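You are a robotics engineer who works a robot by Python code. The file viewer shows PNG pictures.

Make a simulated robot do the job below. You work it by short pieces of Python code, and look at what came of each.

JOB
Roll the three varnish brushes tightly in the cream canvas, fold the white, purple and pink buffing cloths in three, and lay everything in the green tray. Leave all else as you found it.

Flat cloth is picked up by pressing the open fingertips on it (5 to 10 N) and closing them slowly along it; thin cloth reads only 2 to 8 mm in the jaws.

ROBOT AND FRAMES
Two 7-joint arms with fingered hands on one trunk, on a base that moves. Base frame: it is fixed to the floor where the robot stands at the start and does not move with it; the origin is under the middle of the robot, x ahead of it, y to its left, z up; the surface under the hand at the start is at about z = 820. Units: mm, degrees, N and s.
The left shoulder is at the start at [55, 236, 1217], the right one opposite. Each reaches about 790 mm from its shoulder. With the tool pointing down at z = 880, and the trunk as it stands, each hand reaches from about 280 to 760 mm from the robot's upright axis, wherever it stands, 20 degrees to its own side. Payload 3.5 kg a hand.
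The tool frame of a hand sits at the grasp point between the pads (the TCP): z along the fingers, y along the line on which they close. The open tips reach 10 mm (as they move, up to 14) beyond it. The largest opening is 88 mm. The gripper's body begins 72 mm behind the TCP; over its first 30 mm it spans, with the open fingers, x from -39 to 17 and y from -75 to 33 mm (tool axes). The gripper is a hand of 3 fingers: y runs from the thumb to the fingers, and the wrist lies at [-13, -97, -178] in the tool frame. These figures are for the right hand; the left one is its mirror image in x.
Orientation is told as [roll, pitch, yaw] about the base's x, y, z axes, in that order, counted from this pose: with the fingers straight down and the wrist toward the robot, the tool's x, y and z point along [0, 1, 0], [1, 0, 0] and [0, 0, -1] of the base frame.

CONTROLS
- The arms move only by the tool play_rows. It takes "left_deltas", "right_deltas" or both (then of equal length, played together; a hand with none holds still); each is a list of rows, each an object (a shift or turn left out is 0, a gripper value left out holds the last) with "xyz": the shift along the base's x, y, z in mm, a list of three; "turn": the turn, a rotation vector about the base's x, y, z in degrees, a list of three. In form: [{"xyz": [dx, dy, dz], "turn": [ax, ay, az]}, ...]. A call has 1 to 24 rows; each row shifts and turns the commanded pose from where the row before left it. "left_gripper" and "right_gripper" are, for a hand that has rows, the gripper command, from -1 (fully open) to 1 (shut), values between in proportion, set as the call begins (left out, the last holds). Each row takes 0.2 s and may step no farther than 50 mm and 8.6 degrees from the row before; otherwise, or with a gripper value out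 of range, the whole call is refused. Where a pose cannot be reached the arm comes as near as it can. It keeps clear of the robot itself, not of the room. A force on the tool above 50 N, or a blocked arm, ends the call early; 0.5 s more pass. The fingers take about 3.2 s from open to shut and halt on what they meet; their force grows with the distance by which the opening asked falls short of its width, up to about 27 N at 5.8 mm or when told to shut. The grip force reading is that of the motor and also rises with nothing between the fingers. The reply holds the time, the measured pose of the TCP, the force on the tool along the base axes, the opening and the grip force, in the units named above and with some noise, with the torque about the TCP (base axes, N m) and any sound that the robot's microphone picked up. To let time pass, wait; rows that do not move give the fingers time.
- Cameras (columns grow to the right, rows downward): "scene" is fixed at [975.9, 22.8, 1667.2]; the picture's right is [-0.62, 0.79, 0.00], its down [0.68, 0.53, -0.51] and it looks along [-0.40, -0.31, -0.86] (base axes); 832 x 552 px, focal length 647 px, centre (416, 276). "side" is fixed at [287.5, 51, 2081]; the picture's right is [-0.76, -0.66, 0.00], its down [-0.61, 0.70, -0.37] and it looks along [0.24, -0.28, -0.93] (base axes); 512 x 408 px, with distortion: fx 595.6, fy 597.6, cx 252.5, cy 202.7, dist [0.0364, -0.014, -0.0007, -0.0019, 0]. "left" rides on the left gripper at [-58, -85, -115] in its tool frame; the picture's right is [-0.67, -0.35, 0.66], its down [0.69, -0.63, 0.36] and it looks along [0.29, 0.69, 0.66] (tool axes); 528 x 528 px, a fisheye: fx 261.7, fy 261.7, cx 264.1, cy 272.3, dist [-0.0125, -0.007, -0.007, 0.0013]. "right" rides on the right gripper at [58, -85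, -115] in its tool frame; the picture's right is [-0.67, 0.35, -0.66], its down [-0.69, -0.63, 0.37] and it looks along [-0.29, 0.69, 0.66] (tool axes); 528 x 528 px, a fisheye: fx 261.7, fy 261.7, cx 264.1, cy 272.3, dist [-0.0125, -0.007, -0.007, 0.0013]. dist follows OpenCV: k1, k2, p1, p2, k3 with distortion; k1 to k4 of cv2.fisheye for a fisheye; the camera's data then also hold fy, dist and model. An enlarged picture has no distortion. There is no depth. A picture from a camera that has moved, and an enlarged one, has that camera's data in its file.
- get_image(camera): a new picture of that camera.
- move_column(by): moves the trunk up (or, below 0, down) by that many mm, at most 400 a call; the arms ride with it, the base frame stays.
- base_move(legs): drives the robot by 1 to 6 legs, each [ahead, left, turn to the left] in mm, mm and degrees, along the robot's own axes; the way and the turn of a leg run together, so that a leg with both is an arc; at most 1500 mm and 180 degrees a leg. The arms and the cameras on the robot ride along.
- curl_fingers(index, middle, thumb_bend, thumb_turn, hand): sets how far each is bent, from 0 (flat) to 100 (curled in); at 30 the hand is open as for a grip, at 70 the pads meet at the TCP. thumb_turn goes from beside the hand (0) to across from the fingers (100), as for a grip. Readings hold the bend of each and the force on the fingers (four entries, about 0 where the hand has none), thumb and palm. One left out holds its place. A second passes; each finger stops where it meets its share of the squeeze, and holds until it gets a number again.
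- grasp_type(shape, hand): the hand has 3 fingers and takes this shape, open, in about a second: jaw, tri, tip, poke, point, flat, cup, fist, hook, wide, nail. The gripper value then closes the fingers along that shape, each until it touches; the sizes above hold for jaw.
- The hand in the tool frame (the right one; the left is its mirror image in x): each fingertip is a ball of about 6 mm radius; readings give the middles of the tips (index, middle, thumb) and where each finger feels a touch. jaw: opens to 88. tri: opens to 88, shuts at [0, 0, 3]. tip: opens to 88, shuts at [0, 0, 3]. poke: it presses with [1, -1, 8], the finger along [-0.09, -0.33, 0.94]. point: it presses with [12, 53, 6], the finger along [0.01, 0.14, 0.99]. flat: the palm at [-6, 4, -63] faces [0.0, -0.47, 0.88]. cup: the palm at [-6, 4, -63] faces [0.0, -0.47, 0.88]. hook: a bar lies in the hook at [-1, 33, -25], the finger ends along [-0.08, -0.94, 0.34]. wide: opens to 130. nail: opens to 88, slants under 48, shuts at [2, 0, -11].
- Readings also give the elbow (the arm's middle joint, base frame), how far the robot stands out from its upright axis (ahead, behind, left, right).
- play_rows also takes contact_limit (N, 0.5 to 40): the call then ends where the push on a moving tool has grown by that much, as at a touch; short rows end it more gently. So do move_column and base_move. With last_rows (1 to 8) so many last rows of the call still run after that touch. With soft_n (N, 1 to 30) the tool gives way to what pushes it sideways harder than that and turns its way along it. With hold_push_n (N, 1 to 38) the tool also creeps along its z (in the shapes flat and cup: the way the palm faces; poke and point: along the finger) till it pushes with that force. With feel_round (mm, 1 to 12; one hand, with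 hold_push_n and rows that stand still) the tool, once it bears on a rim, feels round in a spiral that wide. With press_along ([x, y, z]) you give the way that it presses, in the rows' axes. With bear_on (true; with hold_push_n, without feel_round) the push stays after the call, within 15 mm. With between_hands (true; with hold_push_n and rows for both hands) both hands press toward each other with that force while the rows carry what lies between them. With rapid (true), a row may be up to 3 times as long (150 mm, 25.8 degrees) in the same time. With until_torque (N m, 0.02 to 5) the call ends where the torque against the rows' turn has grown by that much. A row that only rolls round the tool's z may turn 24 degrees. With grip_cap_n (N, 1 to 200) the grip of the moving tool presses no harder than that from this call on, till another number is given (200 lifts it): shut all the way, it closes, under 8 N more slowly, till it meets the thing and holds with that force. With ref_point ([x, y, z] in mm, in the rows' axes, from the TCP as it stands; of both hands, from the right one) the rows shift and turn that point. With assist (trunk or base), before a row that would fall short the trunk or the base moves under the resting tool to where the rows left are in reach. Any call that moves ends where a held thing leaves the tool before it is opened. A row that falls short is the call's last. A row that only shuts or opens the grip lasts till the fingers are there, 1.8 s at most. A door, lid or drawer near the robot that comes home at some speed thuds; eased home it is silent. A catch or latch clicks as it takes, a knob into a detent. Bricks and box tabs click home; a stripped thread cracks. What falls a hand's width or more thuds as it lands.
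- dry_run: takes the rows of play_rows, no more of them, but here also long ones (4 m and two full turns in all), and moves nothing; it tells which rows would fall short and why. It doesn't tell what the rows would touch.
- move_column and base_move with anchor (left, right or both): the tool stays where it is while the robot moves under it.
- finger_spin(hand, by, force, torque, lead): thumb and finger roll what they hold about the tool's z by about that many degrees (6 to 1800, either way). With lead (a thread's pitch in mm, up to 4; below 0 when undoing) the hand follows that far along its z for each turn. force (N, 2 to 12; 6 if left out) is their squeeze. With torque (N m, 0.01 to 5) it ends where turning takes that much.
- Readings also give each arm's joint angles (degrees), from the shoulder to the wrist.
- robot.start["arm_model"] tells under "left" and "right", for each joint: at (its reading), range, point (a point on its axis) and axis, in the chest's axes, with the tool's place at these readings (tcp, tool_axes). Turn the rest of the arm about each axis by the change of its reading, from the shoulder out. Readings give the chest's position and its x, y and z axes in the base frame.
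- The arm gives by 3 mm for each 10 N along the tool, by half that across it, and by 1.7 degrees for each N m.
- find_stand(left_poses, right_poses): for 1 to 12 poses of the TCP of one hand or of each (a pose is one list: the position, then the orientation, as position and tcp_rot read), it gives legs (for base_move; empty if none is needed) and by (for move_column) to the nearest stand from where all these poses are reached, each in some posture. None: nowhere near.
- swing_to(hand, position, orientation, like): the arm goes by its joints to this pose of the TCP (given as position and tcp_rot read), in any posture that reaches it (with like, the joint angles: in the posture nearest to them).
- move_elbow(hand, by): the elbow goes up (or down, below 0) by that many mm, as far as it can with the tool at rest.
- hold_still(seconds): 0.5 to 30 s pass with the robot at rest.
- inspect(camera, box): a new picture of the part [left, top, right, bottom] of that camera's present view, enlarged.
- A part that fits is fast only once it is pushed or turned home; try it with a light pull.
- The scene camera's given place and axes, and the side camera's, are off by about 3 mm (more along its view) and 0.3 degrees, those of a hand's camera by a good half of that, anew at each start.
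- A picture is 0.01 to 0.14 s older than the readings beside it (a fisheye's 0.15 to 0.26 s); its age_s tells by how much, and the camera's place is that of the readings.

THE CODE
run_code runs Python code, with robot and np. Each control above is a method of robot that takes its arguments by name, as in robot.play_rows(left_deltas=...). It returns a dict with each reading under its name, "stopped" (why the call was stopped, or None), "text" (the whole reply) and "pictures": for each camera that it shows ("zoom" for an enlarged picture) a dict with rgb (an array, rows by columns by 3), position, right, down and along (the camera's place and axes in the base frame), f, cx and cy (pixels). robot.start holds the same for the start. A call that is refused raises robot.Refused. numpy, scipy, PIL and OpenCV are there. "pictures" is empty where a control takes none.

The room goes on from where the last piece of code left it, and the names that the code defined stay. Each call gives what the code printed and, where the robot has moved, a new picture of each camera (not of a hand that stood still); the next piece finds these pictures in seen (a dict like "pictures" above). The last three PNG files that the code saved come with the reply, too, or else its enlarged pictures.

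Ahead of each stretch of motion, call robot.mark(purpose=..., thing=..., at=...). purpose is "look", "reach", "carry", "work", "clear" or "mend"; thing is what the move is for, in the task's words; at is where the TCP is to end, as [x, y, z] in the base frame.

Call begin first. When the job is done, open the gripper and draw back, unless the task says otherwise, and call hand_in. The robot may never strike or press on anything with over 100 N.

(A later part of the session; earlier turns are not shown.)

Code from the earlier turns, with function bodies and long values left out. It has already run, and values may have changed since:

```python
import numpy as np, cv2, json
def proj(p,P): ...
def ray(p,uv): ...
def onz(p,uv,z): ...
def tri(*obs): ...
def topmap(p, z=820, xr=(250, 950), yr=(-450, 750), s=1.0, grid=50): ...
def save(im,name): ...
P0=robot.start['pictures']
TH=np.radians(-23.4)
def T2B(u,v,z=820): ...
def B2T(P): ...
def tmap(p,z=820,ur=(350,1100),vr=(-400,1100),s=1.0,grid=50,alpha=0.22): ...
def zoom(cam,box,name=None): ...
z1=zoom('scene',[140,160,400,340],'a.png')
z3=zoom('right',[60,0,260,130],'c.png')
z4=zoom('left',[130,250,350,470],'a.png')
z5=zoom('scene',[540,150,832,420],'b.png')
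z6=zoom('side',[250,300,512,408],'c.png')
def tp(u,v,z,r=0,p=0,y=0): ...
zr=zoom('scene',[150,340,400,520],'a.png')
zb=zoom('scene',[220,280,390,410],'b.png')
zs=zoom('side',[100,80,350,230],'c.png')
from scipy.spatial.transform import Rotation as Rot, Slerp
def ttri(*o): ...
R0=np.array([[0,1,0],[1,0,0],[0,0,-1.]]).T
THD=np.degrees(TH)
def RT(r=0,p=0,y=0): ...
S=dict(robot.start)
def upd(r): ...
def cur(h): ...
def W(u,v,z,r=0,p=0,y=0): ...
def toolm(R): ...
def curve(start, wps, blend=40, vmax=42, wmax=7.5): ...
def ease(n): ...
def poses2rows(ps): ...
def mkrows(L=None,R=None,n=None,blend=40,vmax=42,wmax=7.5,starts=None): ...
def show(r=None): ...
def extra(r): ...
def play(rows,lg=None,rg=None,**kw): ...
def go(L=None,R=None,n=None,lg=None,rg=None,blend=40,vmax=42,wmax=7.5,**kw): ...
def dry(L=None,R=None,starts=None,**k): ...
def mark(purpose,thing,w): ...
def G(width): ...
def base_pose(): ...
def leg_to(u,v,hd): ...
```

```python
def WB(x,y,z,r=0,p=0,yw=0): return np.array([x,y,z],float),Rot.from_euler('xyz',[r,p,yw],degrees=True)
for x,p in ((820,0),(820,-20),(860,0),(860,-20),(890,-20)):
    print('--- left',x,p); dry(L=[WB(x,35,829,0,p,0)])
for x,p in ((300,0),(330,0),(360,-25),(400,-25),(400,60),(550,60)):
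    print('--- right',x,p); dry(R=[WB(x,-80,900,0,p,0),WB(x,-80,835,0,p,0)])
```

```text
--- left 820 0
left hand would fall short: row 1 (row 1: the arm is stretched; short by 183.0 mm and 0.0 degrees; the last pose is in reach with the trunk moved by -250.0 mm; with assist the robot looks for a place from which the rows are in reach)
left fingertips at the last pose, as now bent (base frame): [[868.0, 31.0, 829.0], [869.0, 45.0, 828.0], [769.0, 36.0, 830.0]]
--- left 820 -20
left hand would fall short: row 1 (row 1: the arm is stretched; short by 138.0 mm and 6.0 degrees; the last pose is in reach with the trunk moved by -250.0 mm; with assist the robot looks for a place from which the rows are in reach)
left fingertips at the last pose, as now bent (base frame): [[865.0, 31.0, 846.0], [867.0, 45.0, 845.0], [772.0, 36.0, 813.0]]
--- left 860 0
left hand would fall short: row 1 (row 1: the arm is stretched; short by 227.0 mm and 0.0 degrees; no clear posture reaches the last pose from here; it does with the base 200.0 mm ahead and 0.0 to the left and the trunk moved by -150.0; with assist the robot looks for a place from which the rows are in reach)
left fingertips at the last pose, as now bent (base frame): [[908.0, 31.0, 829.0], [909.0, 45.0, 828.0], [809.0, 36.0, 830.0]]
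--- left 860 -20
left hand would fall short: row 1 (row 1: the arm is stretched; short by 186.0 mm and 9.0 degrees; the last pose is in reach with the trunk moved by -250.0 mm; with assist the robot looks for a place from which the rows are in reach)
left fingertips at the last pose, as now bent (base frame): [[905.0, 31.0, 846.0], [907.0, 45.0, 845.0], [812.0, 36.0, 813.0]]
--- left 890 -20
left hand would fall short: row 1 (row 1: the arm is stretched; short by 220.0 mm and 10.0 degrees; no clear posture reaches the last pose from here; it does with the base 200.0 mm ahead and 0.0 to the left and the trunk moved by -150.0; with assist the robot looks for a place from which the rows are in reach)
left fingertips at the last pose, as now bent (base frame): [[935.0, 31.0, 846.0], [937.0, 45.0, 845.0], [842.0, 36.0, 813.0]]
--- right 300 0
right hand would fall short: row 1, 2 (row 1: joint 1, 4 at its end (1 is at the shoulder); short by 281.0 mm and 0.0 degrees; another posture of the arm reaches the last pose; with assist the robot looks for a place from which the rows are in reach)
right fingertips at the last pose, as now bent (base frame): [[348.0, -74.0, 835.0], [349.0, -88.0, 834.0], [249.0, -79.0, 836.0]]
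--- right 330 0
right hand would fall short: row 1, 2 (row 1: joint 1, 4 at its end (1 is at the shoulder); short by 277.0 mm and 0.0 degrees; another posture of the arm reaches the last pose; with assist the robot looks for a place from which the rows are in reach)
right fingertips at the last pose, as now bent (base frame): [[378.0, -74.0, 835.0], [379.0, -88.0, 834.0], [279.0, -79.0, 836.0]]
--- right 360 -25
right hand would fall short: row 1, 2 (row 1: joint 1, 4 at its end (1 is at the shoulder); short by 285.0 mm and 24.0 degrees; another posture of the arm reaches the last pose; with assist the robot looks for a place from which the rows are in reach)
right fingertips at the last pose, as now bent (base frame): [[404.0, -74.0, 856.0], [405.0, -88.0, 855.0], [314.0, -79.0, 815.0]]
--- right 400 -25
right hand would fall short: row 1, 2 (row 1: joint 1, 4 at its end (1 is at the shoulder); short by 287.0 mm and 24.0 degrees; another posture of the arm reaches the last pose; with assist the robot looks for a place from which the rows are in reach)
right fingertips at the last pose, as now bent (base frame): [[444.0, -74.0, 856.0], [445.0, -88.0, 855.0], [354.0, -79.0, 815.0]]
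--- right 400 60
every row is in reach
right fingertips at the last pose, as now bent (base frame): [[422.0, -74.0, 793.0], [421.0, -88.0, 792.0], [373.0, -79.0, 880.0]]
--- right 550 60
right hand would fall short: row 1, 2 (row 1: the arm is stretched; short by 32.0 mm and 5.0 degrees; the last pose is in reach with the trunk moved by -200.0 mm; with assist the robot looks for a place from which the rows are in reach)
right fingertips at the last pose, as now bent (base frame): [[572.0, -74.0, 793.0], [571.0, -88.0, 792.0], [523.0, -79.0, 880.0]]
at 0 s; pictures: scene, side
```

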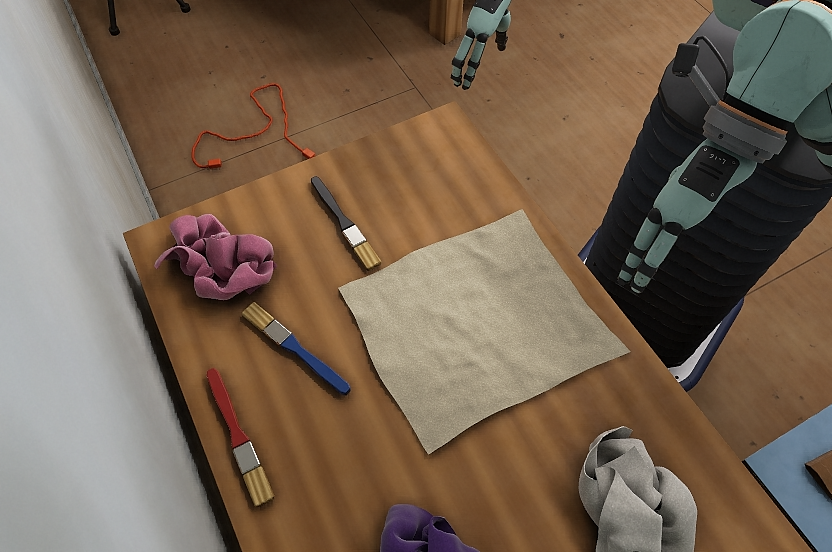

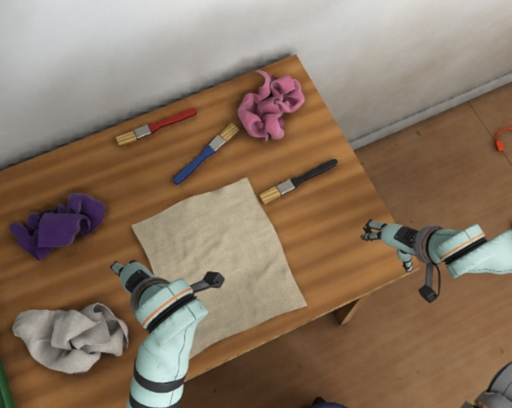

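```python
from scipy.optimize import least_squares
AM=robot.start['arm_model']
def chest(): return np.array(S['chest position'],float), np.array(S['chest axes'],float).T
def rodr(a,t):
    K=np.array([[0,-a[2],a[1]],[a[2],0,-a[0]],[-a[1],a[0],0]]); return np.eye(3)+np.sin(t)*K+(1-np.cos(t))*K@K
AMn={h:dict(at=np.array(m['at']),rg=np.array(m['range']),pt=np.array(m['point']),ax=np.array(m['axis'])/np.linalg.norm(m['axis'],axis=1)[:,None],tcp=np.array(m['tcp']),T=np.array(m['tool_axes']).T) for h,m in AM.items()}
def fk(h,q,ch=None):
    m=AMn[h]; c,C=ch or chest(); Rm=C.copy(); t=c.copy(); pts=[];axs=[]
    for i in range(7):
        pts.append(Rm@m['pt'][i]+t); axs.append(Rm@m['ax'][i])
        Q=rodr(m['ax'][i],np.radians(q[i]-m['at'][i])); t=t+Rm@(m['pt'][i]-Q@m['pt'][i]); Rm=Rm@Q
    return Rm@m['tcp']+t, Rm@m['T'], np.array(pts), np.array(axs)
def ik(h,w,q0,ch=None,it=80,margin=3):
    m=AMn[h]; q=np.array(q0,float); Tt=toolm(w[1]); lo=m['rg'][:,0]+margin; hi=m['rg'][:,1]-margin
    for k in range(it):
        p,T,pts,axs=fk(h,q,ch); e=np.concatenate([w[0]-p,200*Rot.from_matrix(Tt@T.T).as_rotvec()])
        if np.linalg.norm(e)<0.5: break
        J=np.concatenate([np.cross(axs,p-pts),200*axs],1).T
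        act=np.ones(7)
        for _ in range(3):
            Ja=J*act; dq=Ja.T@np.linalg.solve(Ja@Ja.T+15**2*np.eye(6),e)
            bad=((q<=lo+1e-6)&(dq<0))|((q>=hi-1e-6)&(dq>0))
            if not bad.any(): break
            act[bad]=0
        dq=np.degrees(dq); dq*=min(1,15/max(1e-9,abs(dq).max())); q=np.clip(q+dq,lo,hi)
    return q,float(np.linalg.norm(e)),pts
for h in('left','right'):
    p,T,pts,axs=fk(h,S[h+'_joint angles']); print(h,p.round(),S[h+'_position']); print(pts.round()); print((T.T@(pts[4:]-p).T).T.round(), (T.T@axs[6]).round(2))
rng=np.random.default_rng(0)
def sols(h,w,ch=None,n=25):
    m=AMn[h]; out=[]
    for i in range(n):
        q,e,pts=ik(h,w,rng.uniform(m['rg'][:,0],m['rg'][:,1]),ch)
        if e<1.5: out.append((q.round(),pts[3].round()))
    return out
for q,e in sols('right',WB(400,-80,835)): print(q,e)
```

```text
left [ 559.   -5. 1146.] [561.5, -7.3, 1143.7]
[[  34.  173. 1203.]
 [  55.  236. 1217.]
 [ 141.  232. 1189.]
 [ 347.  202. 1146.]
 [ 402.  141. 1195.]
 [ 463.    9. 1324.]
 [ 496.    8. 1280.]]
[[ 146. -157.  -50.]
 [  13.  -97. -178.]
 [  13.  -64. -134.]] [ 0.  -0.6 -0.8]
right [ 313. -362. 1006.] [315.2, -363.5, 1003.3]
[[  34. -173. 1203.]
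 [  24. -240. 1207.]
 [   3. -327. 1200.]
 [ -20. -538. 1183.]
 [  68. -501. 1181.]
 [ 217. -375. 1184.]
 [ 250. -375. 1140.]]
[[-138. -246. -175.]
 [ -13.  -97. -178.]
 [ -13.  -64. -134.]] [-0.   0.6  0.8]
[ 105.   23. -134.  117.   49.  -70.  168.] [ 356. -226. 1262.]
[  26.   26.  -49.  117.  146.  110. -155.] [ 172. -341.  950.]
[  12.    8.  -33.  117.   22. -106.   69.] [  97. -263.  907.]
[  10.    6.  -31.  117.   20. -106.   67.] [  91. -254.  905.]
[ -1. -20. -17. 116.   1. -92.  32.] [  33. -130.  921.]
[ 100.   28. -128.  118.   51.  -75.  162.] [ 357. -258. 1242.]
[  4.  -6. -24. 116. 129. 100. 169.] [  58. -197.  904.]
[ -1. -18. -18. 116.   3. -93.  35.] [  36. -139.  918.]
at 0 s; pictures: none, as the robot has not moved
```

```python
mark('reach','varnish brushes',W(700,-170,1000))
r=go(R=[WB(530,-240,1000)]); show(r)
r=upd(robot.move_column(by=-150,anchor='right')); print(r['text'])
```

```text
> right joints allow a turn about the tool's z of: [60.0, -140.0]
left T [ 518.6  216.5 1143.6] rpy [-0.1  0.2 23.3] F [0.9 0.7 0.6] w 87.6 gf 0.0
right T [ 580.9   -9.7 1001.3] rpy [ 0.1 -0.1 23.3] F [-0.5  1.5  1.8] w 87.8 gf 0.0
t: 5.6
left_position: [560.3, -7.2, 994.9]
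left_tcp_rot: [-0.1, 0.3, -0.1]
left_wrist_force: [0.6, 0.2, 0.6]
left_torque: [-0.11, 0.09, 0.09]
left_width: 87.6
left_finger_force: 0.1
left_shape: jaw
left_bend: [30.0, 30.0, 30.0, 97.0]
left_finger forces: [0.0, 0.0, 0.1, 0.1, 0.1, 0.0]
left_fingertips: [[-5.3, 48.7, 1.7], [8.9, 51.3, 3.3], [-0.2, -50.0, 1.1]]
left_joint angles: [106.3, 36.4, -56.6, 97.9, 104.6, -125.7, 121.0]
left_elbow: [413.0, 277.0, 1090.0]
right_position: [528.4, -239.5, 1002.8]
right_tcp_rot: [0.2, -0.2, 0.0]
right_wrist_force: [2.8, 0.7, -0.3]
right_torque: [-0.08, 0.33, -0.11]
right_width: 87.8
right_finger_force: 0.0
right_shape: jaw
right_bend: [30.0, 30.0, 30.0, 97.0]
right_finger forces: [0.0, 0.1, 0.1, 0.0, 0.1, 0.0]
right_fingertips: [[5.6, 48.9, 1.9], [-8.6, 49.1, 2.6], [0.1, -50.4, 1.2]]
right_joint angles: [78.2, 75.4, -29.3, 120.3, 111.1, -117.7, 96.7]
right_elbow: [296.0, -476.0, 1060.0]
trunk travel left (down, up): [-131.0, 324.0]
robot x, y, heading: [-0.5, -3.1, -0.0]
stands out: [620.0, 240.0, 340.0, 550.0]
chest position: [56.2, -1.1, 1045.4]
chest axes: [[0.9613, 0.0003, -0.2754], [0.0, 1.0, 0.001], [0.2754, -0.001, 0.9613]]
at 6 s; pictures: scene, right, left, side
```

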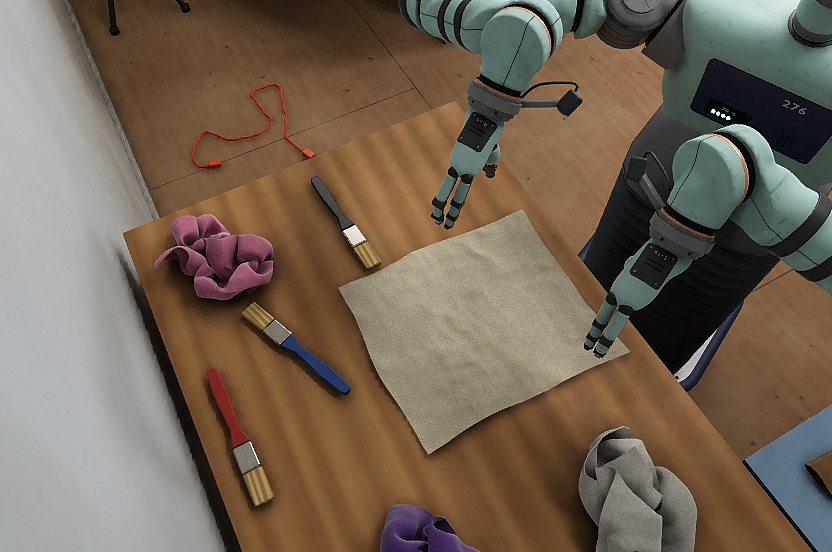

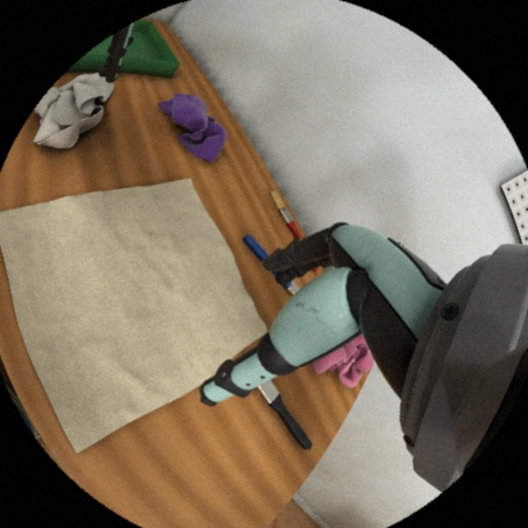

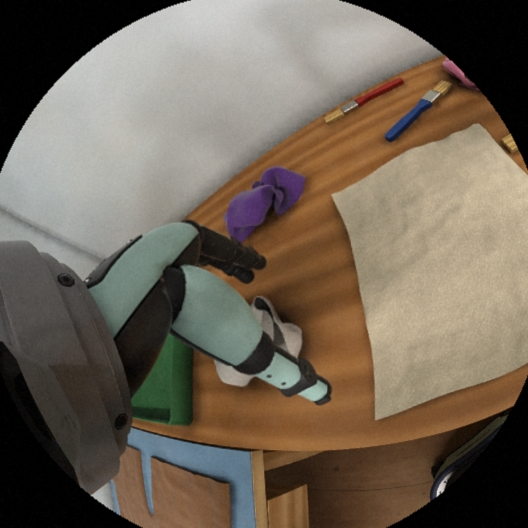

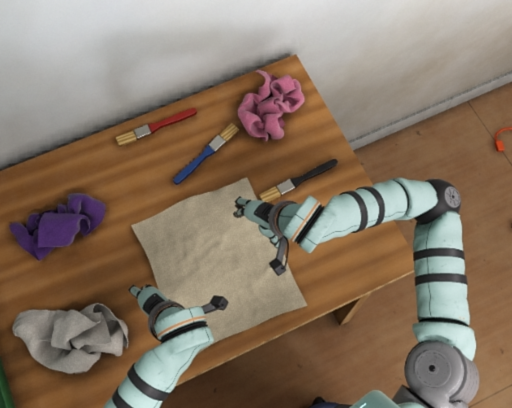

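```python
dry(R=[W(698,-139.5,870,y=2.7),W(698,-139.5,830,y=2.7),W(698,-139.5,900,y=2.7),W(560,111,900),W(560,111,832)])
mark('reach','black varnish brush',W(698,-139.5,830))
r=go(R=[W(690,-130,920,y=3),W(698,-139.5,858,y=2.7)],rg=G(46),n=9); show(r); print(S['right_fingertips'],S['right_bend'])
za=zoom('scene',[270,150,450,290],'a.png'); zc=zoom('right',[150,200,380,430],'b.png')
```

```text
right hand would fall short: row 4 (row 4: the arm would meet the other arm; short by 15.0 mm and 0.0 degrees; another posture of the arm reaches the last pose; with assist the robot looks for a place from which the rows are in reach)
right fingertips at the last pose, as now bent (base frame): [[606.0, -135.0, 829.0], [601.0, -148.0, 828.0], [513.0, -100.0, 830.0]]
   > right joints allow a turn about the tool's z of: [60.0, -130.0]
left T [517.8 216.2 993.7] rpy [-0.1  0.4 23.2] F [-0.4  0.4  0.5] w 87.6 gf 0.0
right T [ 698.3 -139.   856.7] rpy [-0.3  0.3  2.8] F [0.1 1.2 0. ] w 44.3 gf 0.0
[[5.2, 28.4, 3.0], [-7.8, 28.7, 2.9], [-0.1, -28.3, 2.4]] [49.0, 49.0, 51.0, 100.0]
at 8 s; pictures: scene, right, side, a.png, b.png
```

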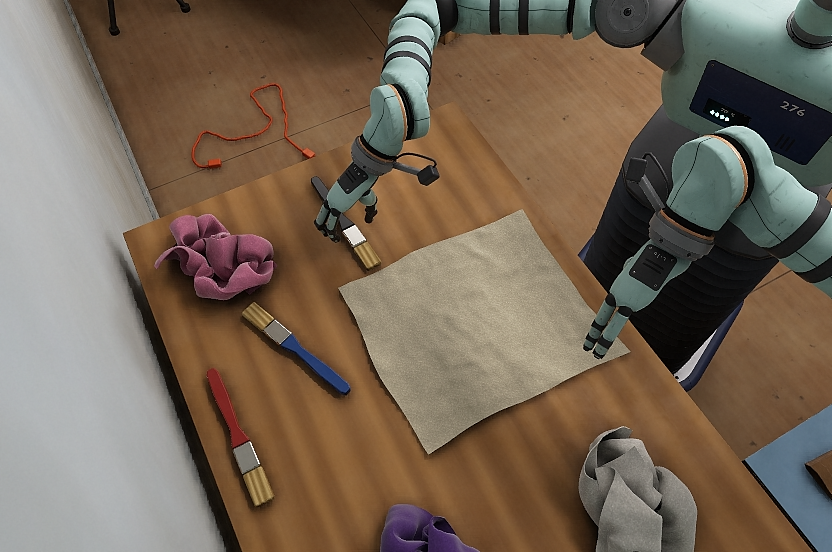

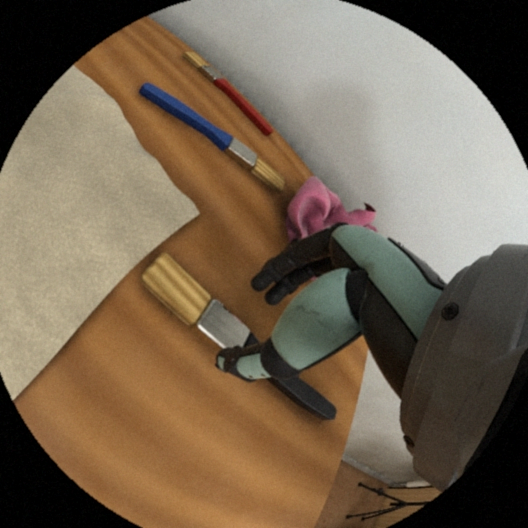

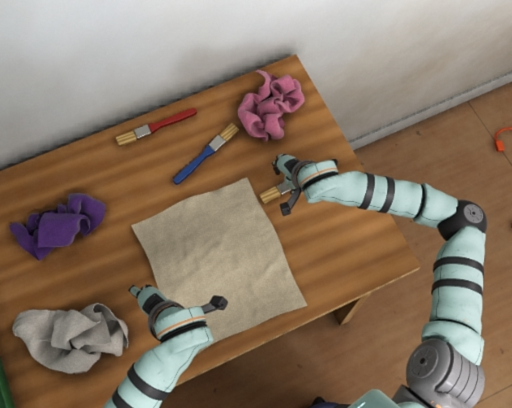

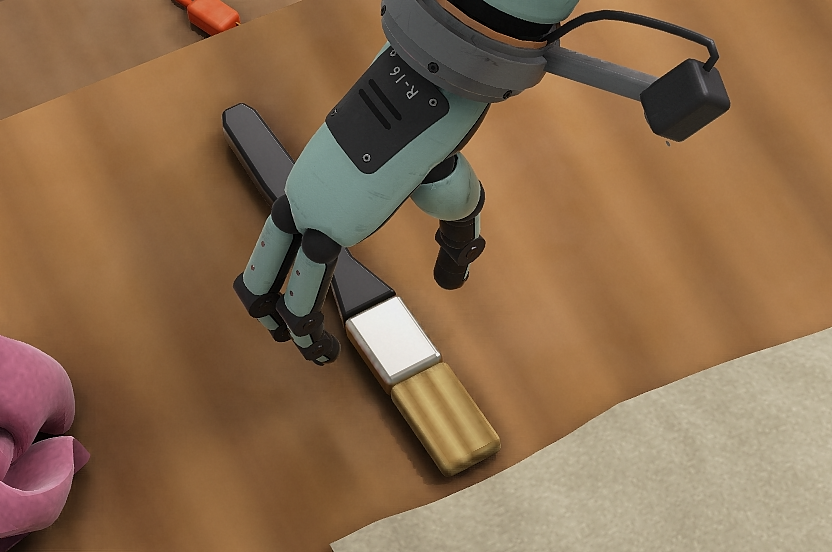

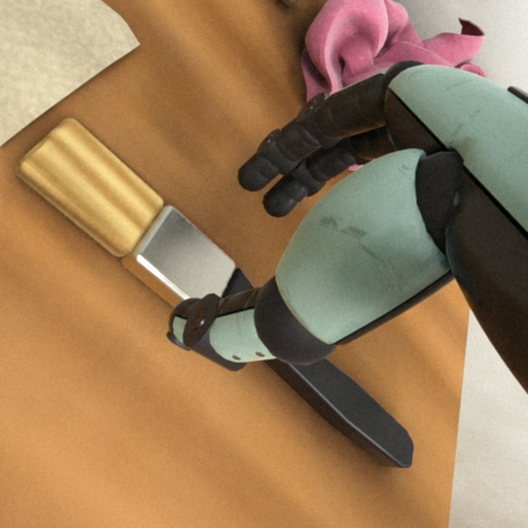

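```python
def tips(h):
    p,R=cur(h); return p+np.array(S[h+'_fingertips'])@toolm(R).T
print(np.array([B2T(t) for t in tips('right')]).round(1))
print('scene',proj(za,tips('right')).round(1)); print('hand',proj(zc,tips('right')).round(1))
print('ferrule corners',ttri((za,(398,296)),(zc,(140,256))),ttri((za,(441,356)),(zc,(135,256))),ttri((za,(391,381)),(zc,(171,206))),ttri((za,(348,320)),(zc,(235,263))))
print('canvas corner',ttri((za,(330,544)),(zc,(140,44))))
def draw(p,P,name=None,im=None,col=(255,0,0),rad=6):
    im=np.ascontiguousarray(p['rgb']).copy() if im is None else im
    for X in np.atleast_2d(P):
        uv=proj(p,X); d=np.linalg.norm(X-p['position']); cv2.circle(im,tuple(int(round(a)) for a in uv),max(2,int(round(rad*p['f']/d))),col,1,cv2.LINE_AA)
    if name: save(im,name)
    return im
ze=zoom('scene',[300,180,400,246]); draw(ze,tips('right'),'a.png')
zf=zoom('scene',[565,305,655,365]); draw(zf,tips('left'),'b.png')
zg=zoom('side',[110,265,190,329]); draw(zg,tips('left'),'c.png')
```

```text
[[ 726.4 -132.4  853.5]
 [ 727.4 -145.4  853.7]
 [ 670.1 -140.5  854.4]]
scene [[328.6 346.3]
 [312.1 322.6]
 [450.3 272.7]]
hand [[254.4 180.9]
 [278.8 204. ]
 [195.9 328.1]]
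ferrule corners (array([ 687. , -129.3,  848.3]), [13.8, 13.8]) (array([ 685.2, -120. ,  832.8]), [0.6, 0.6]) (array([ 707.9, -119. ,  833.3]), [0.3, 0.3]) (array([ 710.2, -152.5,  833.2]), [0.9, 0.9])
canvas corner (array([758.9, -68.4, 825.6]), [0.0, 0.0])
at 8 s; pictures: a.png, b.png, c.png
```

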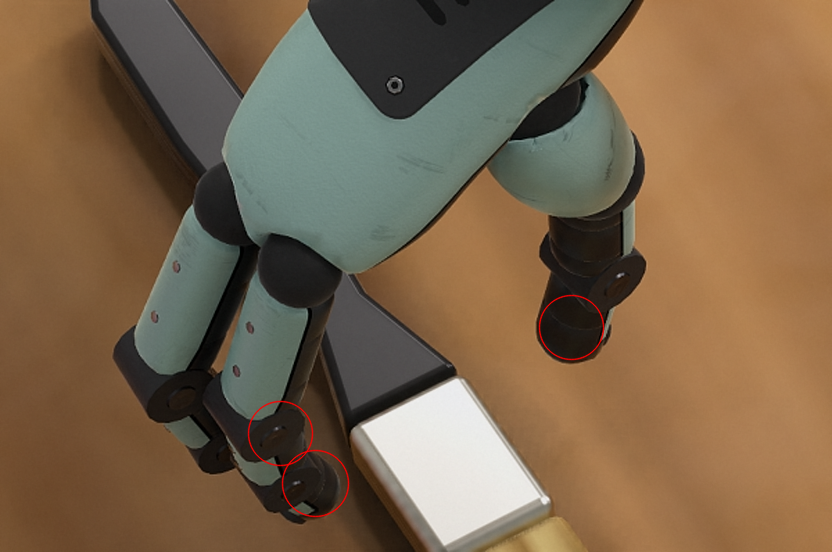

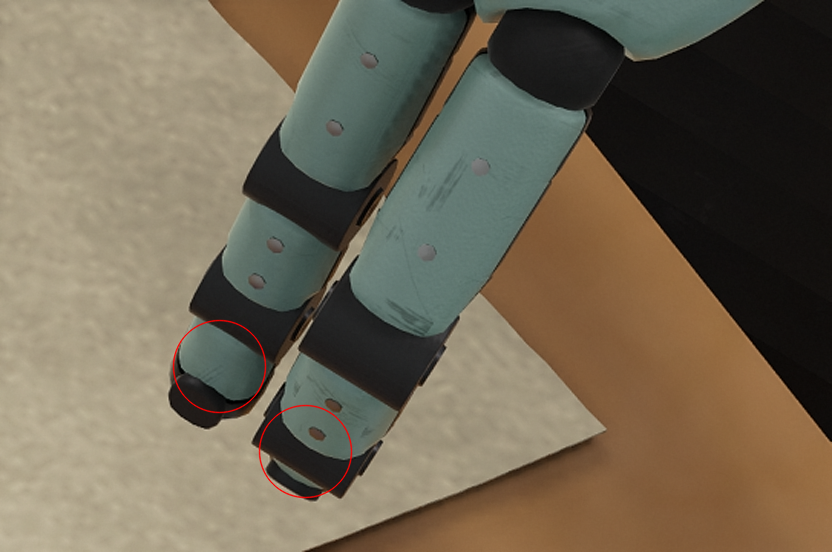

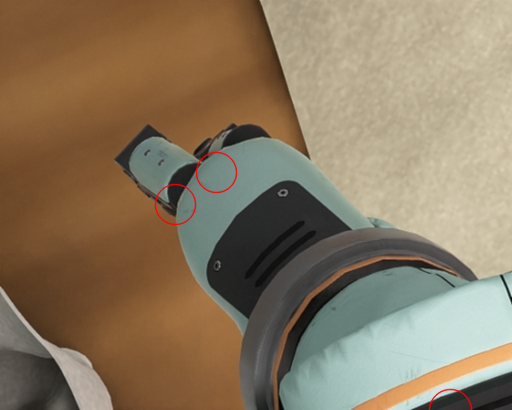

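```python
r=go(R=[W(697.5,-138,839,y=2.7)],n=2)
r=go(R=[W(697.5,-138,826,y=2.7)],n=5,contact_limit=5); show(r); print(r['text'].split('right_position')[1][:600]); print(np.array([B2T(t) for t in tips('right')]).round(1))
```

```text
> right joints allow a turn about the tool's z of: [60.0, -140.0]
   > right joints allow a turn about the tool's z of: [60.0, -140.0] | stopped in row 5 (right hand): the force on the tool changed by as much as was asked; the commanded pose now lies on the row's line, as far along as the tool got
left T [517.9 216.1 993.4] rpy [-0.1  0.4 23.2] F [-0.6  0.3  0.5] w 87.6 gf 0.1
right T [ 698.  -137.5  830.5] rpy [0.2 0.1 2.5] F [0.5 1.7 0.2] w 45.8 gf 0.0
STOPPED stopped in row 5 (right hand): the force on the tool changed by as much as was asked; the commanded pose now lies on the row's line, as far along as the tool got
: [586.0, -403.4, 830.5]
right_tcp_rot: [0.2, 0.1, -20.9]
right_wrist_force: [1.1, 1.4, 0.2]
right_torque: [-0.26, 0.17, -0.06]
right_width: 45.8
right_finger_force: 0.0
right_shape: jaw
right_bend: [49.0, 49.0, 50.0, 100.0]
right_finger forces: [0.1, 0.3, 0.1, 0.0, 0.0, 0.0]
right_fingertips: [[5.2, 28.4, 3.0], [-7.8, 28.7, 2.9], [-0.6, -30.0, 1.6]]
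right_joint angles: [45.2, 76.3, -23.1, 104.2, 76.9, -89.3, 81.9]
right_elbow: [232.0, -509.0, 981.0]
right joints allow a turn about the tool's z of: [60.0, -140.0]
trunk travel left (down, up): [-129.0, 325.0]
robot x, y, heading: [-0.5, -3.1, -
[[ 726.2 -131.   827.5]
 [ 727.  -144.   827.5]
 [ 668.1 -139.4  829. ]]
at 10 s; pictures: scene, right, side
```

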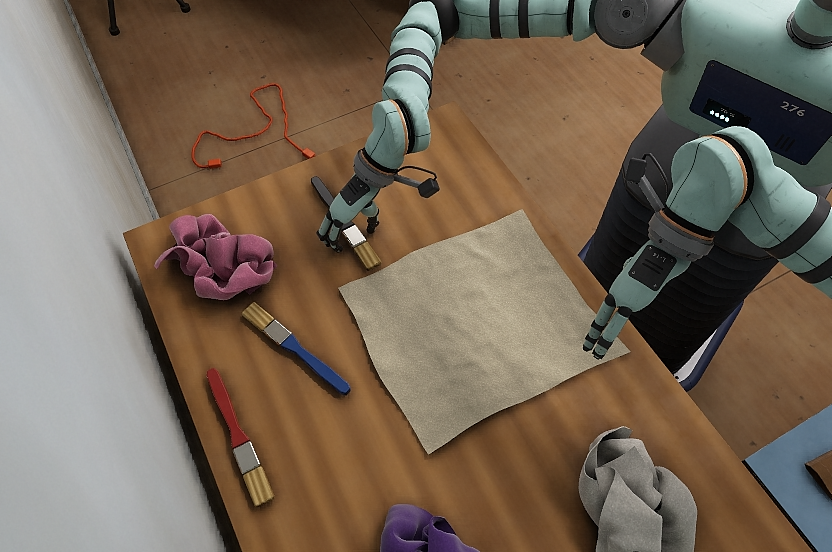

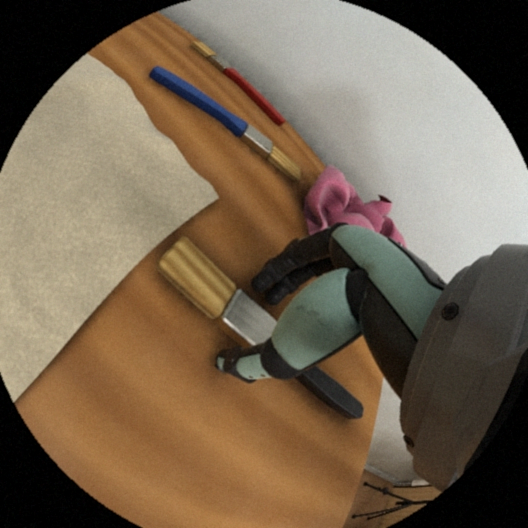

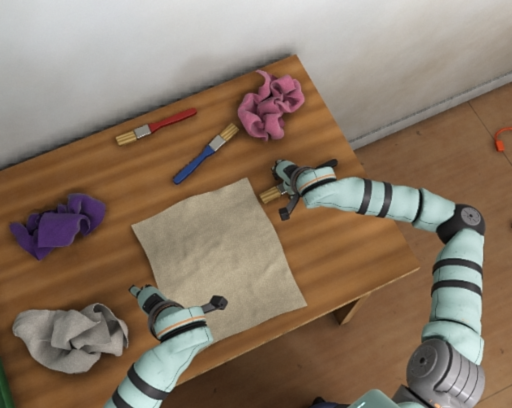

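```python
ZT=821.5
def still(L=False,R=False,n=1):
    a={}
    if L: a['left_deltas']=[{'xyz':[0,0,0]} for _ in range(n)]
    if R: a['right_deltas']=[{'xyz':[0,0,0]} for _ in range(n)]
    return a
_extra=extra
def extra(r): return [l for l in _extra(r) if 'joints allow a turn' not in l]
r=play(still(R=True),rg=1,grip_cap_n=12); show(r); print(S['right_finger forces'],S['right_fingertips'])
if 20<S['right_width']<29:
    mark('carry','black varnish brush',W(560,111,833))
    r=go(R=[W(697.5,-138,885,y=2.7),W(560,111,890),W(560,111,850)],L=[WB(650,120,965)],blend=30); show(r)
    za=zoom('scene',[400,220,660,392],'a.png')
```

```text
left T [517.8 216.1 993.5] rpy [-0.1  0.4 23.2] F [-0.3  0.3  0.6] w 87.6 gf 0.0
right T [ 697.9 -137.5  830.6] rpy [0.2 0.2 2.5] F [0.4 3.4 1.8] w 21.4 gf 11.7
[8.6, 3.5, 0.0, 0.0, 11.4, 0.1] [[5.9, 14.3, 3.0], [-8.6, 15.6, 2.8], [-0.4, -18.3, 1.9]]
left T [547.5 368.1 966.3] rpy [ 0.1  0.1 23.3] F [-0.5  1.6 -0.5] w 87.6 gf 0.0
right T [559.5 110.9 850.2] rpy [-0.1 -0.1  0.1] F [ 2.4  2.9 -2.4] w 20.6 gf 12.1
at 15 s; pictures: scene, right, left, side, a.png
```

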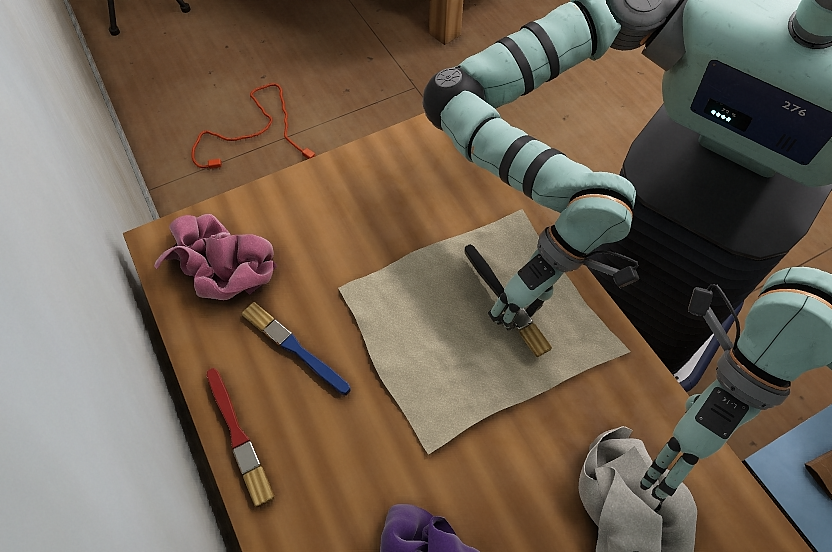

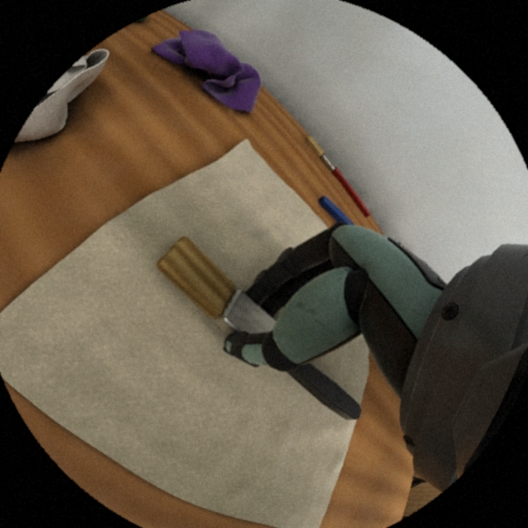

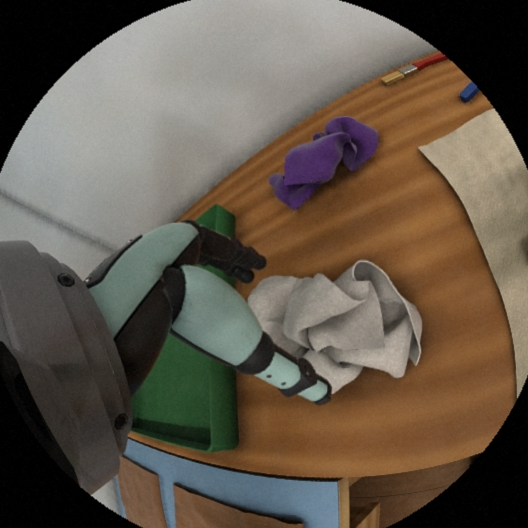

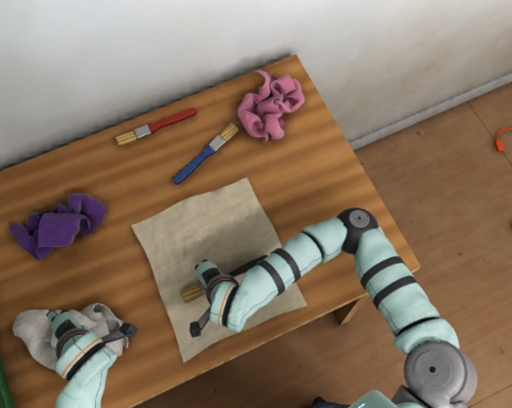

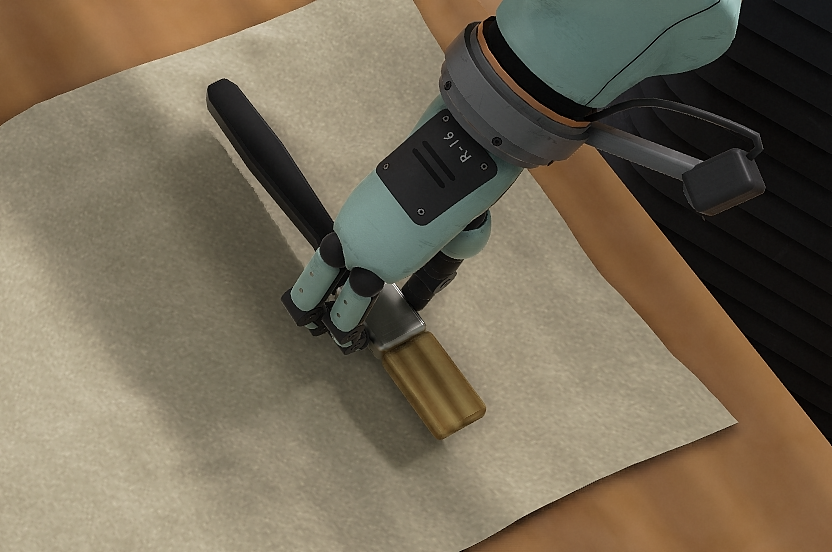

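```python
r=go(R=[W(561,111,833.5)],n=4); show(r)
mark('clear','black varnish brush',WB(600,-120,940))
r=play(still(R=True),rg=G(44))
r=go(R=[W(561,111,875),WB(600,-120,940,0,0,5)],n=5); show(r)
mark('reach','blue and red varnish brushes',W(868,-43,830))
lg=leg_to(185,0,0); print(lg)
r=upd(robot.base_move(legs=[lg])); print(extra(r),base_pose()); show(r)
```

```text
left T [547.5 368.  966.6] rpy [ 0.1  0.1 23.3] F [-0.5  1.9 -0.6] w 87.6 gf 0.0
right T [561.3 110.9 833.4] rpy [-0.1 -0.1  0.1] F [1.1 1.5 0.3] w 20.6 gf 11.8
left T [547.5 368.3 966.5] rpy [ 0.1  0.1 23.3] F [-0.3  1.6 -0.8] w 87.6 gf 0.1
right T [598.8 128.  940. ] rpy [ 0.2  0.  28.3] F [ 3.2  1.9 -1.1] w 42.8 gf 0.1
[182.28137969476256, -34.618759208661686, -23.4]
[] (np.float64(179.76817247326048), np.float64(1.301601177040701), np.float64(-0.40000000000000213))
left T [830.5 117.6 965.3] rpy [ 0.1  0.3 -0.4] F [-1.   1.3  0.3] w 87.6 gf 0.1
right T [ 780.9 -123.1  938.4] rpy [0.2 0.1 4.5] F [ 3.8  0.8 -0.8] w 42.8 gf 0.1
at 22 s; pictures: scene, right, left, side
```

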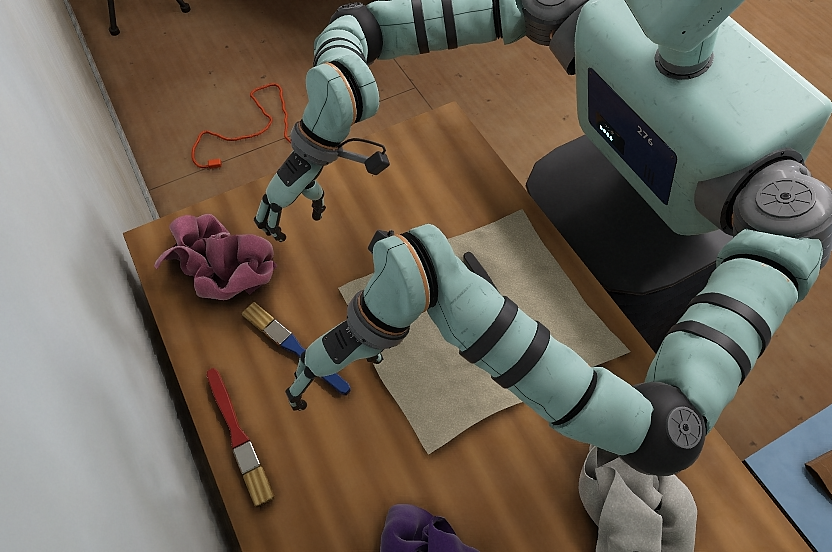

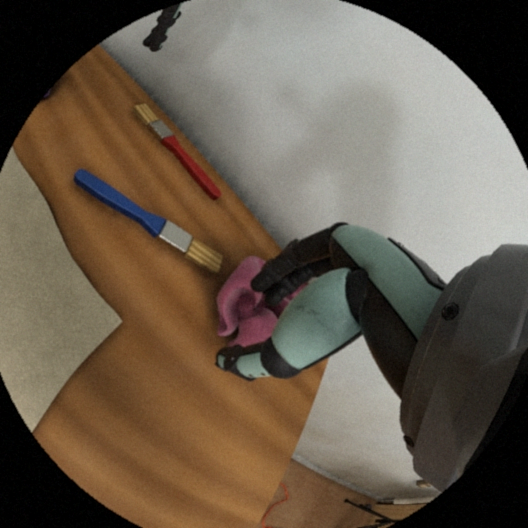

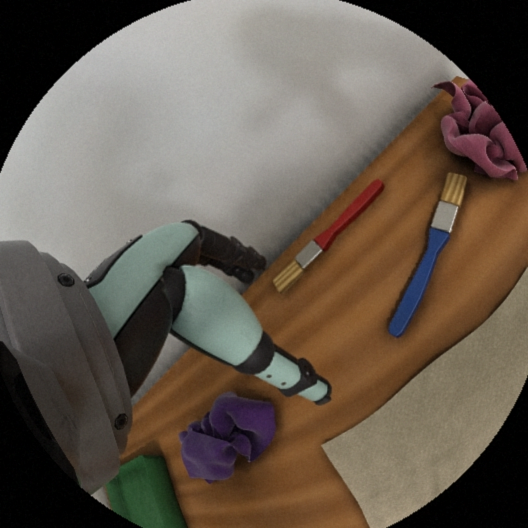

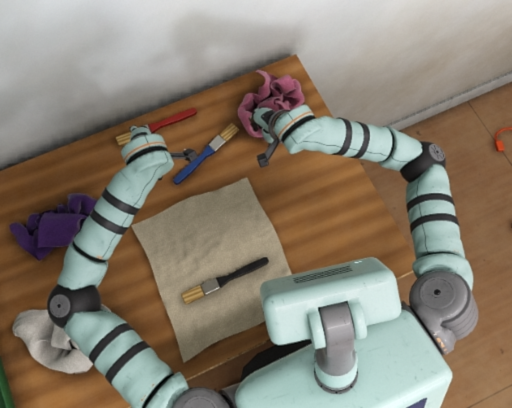

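```python
za=zoom('side',[180,300,340,408],'a.png')
for z in (800,850,900): print(z,B2T(onz(seen['side'],(270,347),z)).round(), B2T(onz(seen['scene'],(527,180),z)).round(),B2T(onz(seen['scene'],(612,292),z)).round())
dry(L=[W(971,104,870),W(971,104,830.5)],R=[W(867.5,-42,870,y=21.4),W(867.5,-42,830.5,y=21.4)])
dry(L=[W(971,104,870,r=-12),W(971,104,831.5,r=-12)])
```

```text
800 [396.  47. 800.] [ 381. -121.  800.] [389. 125. 800.]
850 [390.  51. 850.] [410. -91. 850.] [417. 142. 850.]
900 [384.  56. 900.] [439. -60. 900.] [446. 158. 900.]
every row is in reach
left fingertips at the last pose, as now bent (base frame): [[974.0, -313.0, 829.0], [981.0, -300.0, 828.0], [886.0, -269.0, 830.0]]
right fingertips at the last pose, as now bent (base frame): [[807.0, -378.0, 828.0], [806.0, -392.0, 828.0], [749.0, -381.0, 828.0]]
every row is in reach
left fingertips at the last pose, as now bent (base frame): [[974.0, -313.0, 832.0], [981.0, -301.0, 828.0], [886.0, -269.0, 831.0]]
at 22 s; pictures: scene, side, a.png
```

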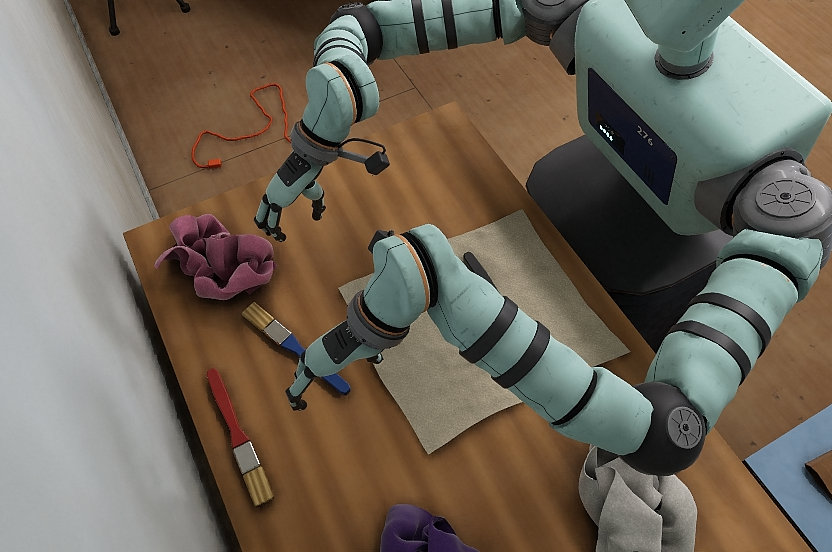

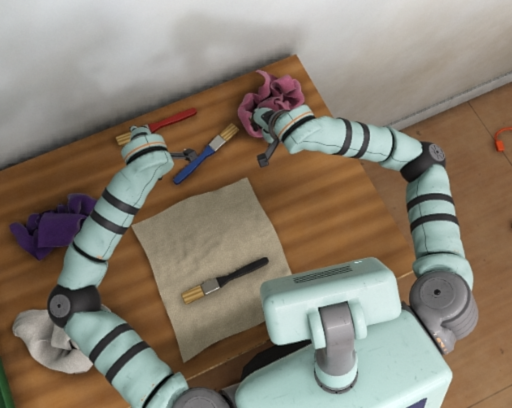

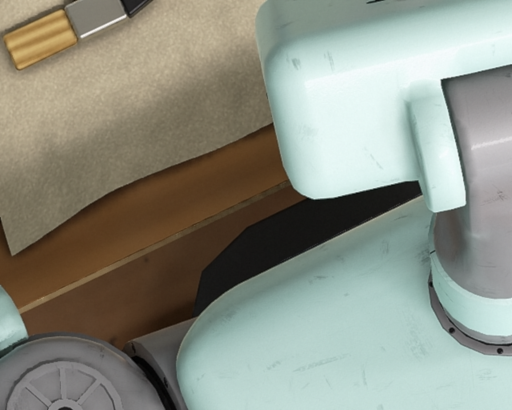

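```python
print('wall foot',B2T(onz(P0['scene'],(157,217),0)).round(),B2T(onz(P0['scene'],(75,5),0)).round(),'skirting top',B2T(onz(P0['scene'],(148,205),80)).round())
mark('reach','blue and red varnish brushes',W(867.5,-42,831))
r=go(L=[W(940,106,900),W(965,104,862)],R=[W(862,-45,900,y=20),W(867.5,-42,858,y=21.4)],lg=G(42),rg=G(44),n=9); show(r)
za=zoom('scene',[170,260,410,500],'a.png'); zc=zoom('left',[150,180,380,410],'b.png'); zd=zoom('right',[150,200,380,430],'c.png')
```

```text
wall foot [ 1028. -1047.     0.] [ 1003. -2221.     0.] skirting top [ 1032. -1034.    80.]
left T [963.1 105.3 862.6] rpy [0.1 0.  0. ] F [ 0.2  2.1 -0.9] w 41.8 gf 0.0
right T [866.2 -40.9 859.5] rpy [ 0.2 -0.2 21.3] F [ 1.4  0.1 -0.3] w 42.8 gf 0.0
at 24 s; pictures: scene, right, left, side, a.png, b.png, c.png
```

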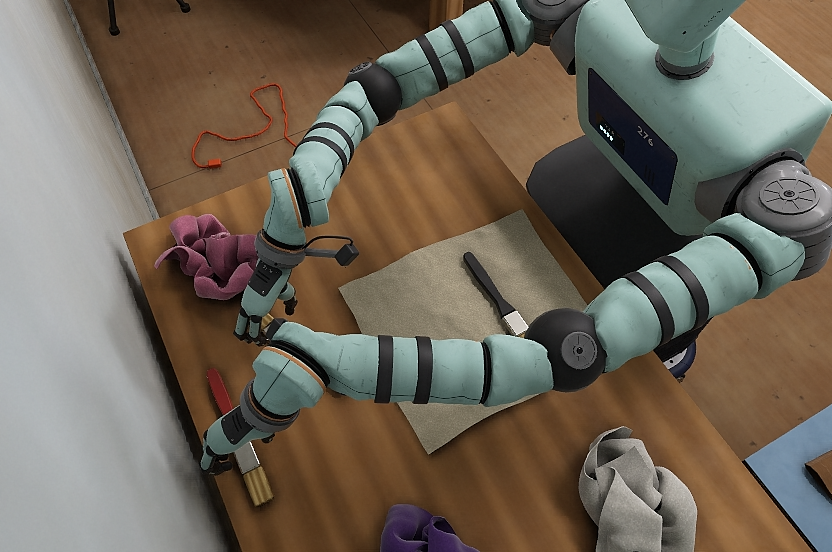

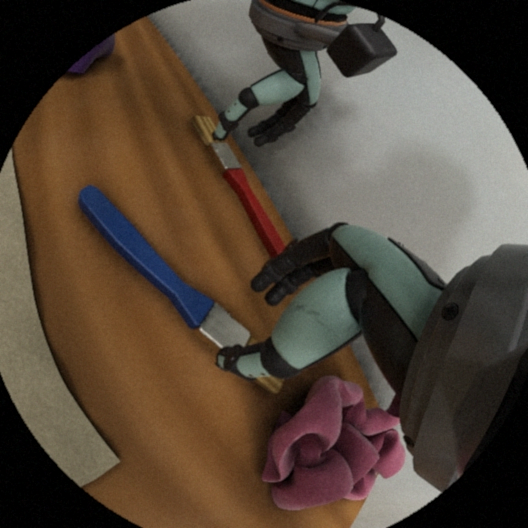

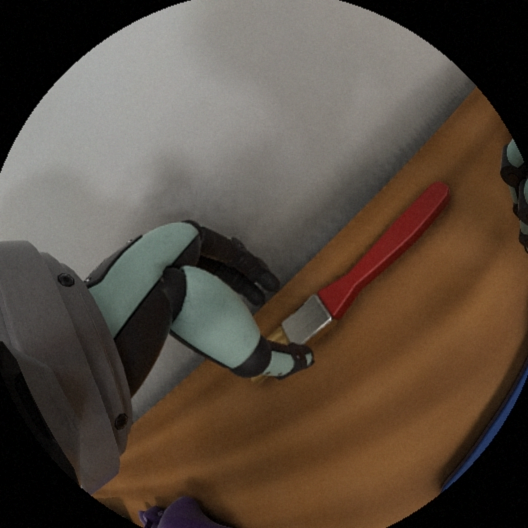

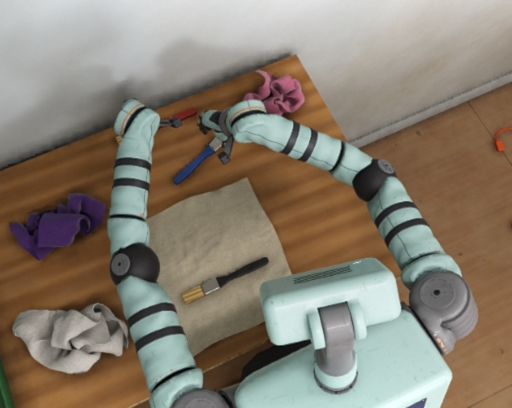

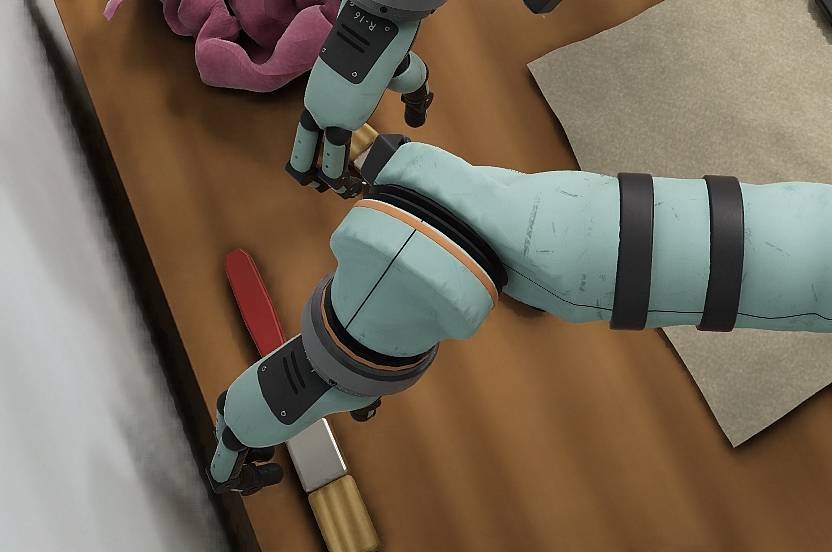

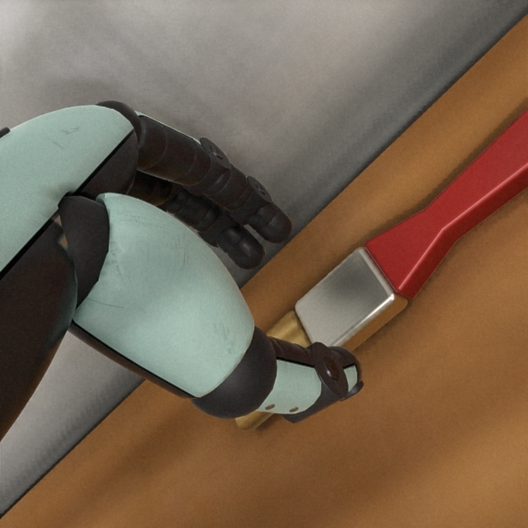

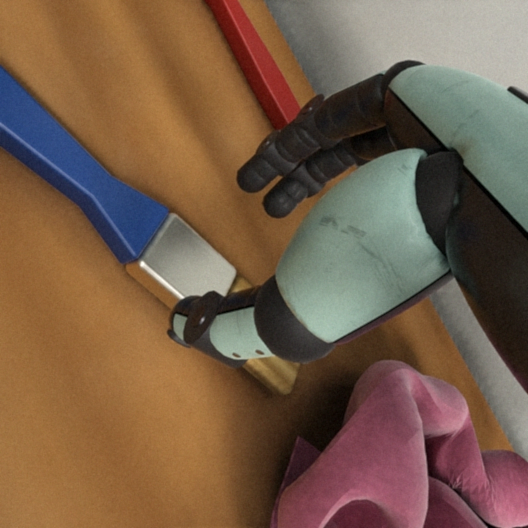

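```python
a=np.array([B2T(onz(zc,q,833)) for q in ((361,247),(394,295),(296,306))]); b=np.array([B2T(onz(zd,q,833)) for q in ((175,213),(139,259),(238,272))])
print(a.round(1),b.round(1)); cr=(a[1]+a[2])/2; cb=(b[1]+b[2])/2; print(cr,cb)
print(B2T(onz(zr,(328,360),833)),B2T(onz(zb,(298,221),833)))
if np.hypot(cr[0]-970.5,cr[1]-106)<5 and np.hypot(cb[0]-867.5,cb[1]+41)<5:
    r=go(L=[W(cr[0]-1,cr[1]-1,848),W(cr[0]-1,cr[1]-1,831.3)],R=[W(cb[0]+1,cb[1],848,y=21.4),W(cb[0]+1,cb[1],831.3,y=21.4)],n=5); show(r)
    r=play(still(True,True),lg=1,rg=1,grip_cap_n=12); show(r); print(S['left_fingertips'],S['right_fingertips'])
```

```text
[[979.1  84.9 833. ]
 [956.8  85.2 833. ]
 [979.2 118.4 833. ]] [[871.8 -21.8 833. ]
 [850.1 -28.5 833. ]
 [883.2 -53.4 833. ]]
[968.00863889 101.80650065 833.        ] [866.64854907 -40.97526901 833.        ]
[970.41237644 106.64644398 833.        ] [867.20434257 -40.27595358 833.        ]
left T [967.6 100.9 831.7] rpy [0.1 0.  0. ] F [-0.2 -0.1  1.4] w 41.8 gf 0.0
right T [867.5 -41.7 830.7] rpy [-0.2  0.2 21.3] F [ 1.5  1.2 -0.1] w 42.8 gf 0.0
left T [967.6 101.  831.6] rpy [0.1 0.  0.1] F [-0.3 -0.   1.4] w 21.4 gf 11.4
right T [867.6 -41.7 830.7] rpy [-0.1  0.2 21.3] F [ 1.6  1.1 -0.1] w 20.8 gf 11.6
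[[-4.2, 16.3, 4.5], [9.5, 17.5, 3.3], [0.3, -17.3, 1.6]] [[4.9, 16.3, 3.9], [-10.2, 16.5, 2.2], [-0.2, -18.1, 2.0]]
at 28 s; pictures: scene, right, left, side
```

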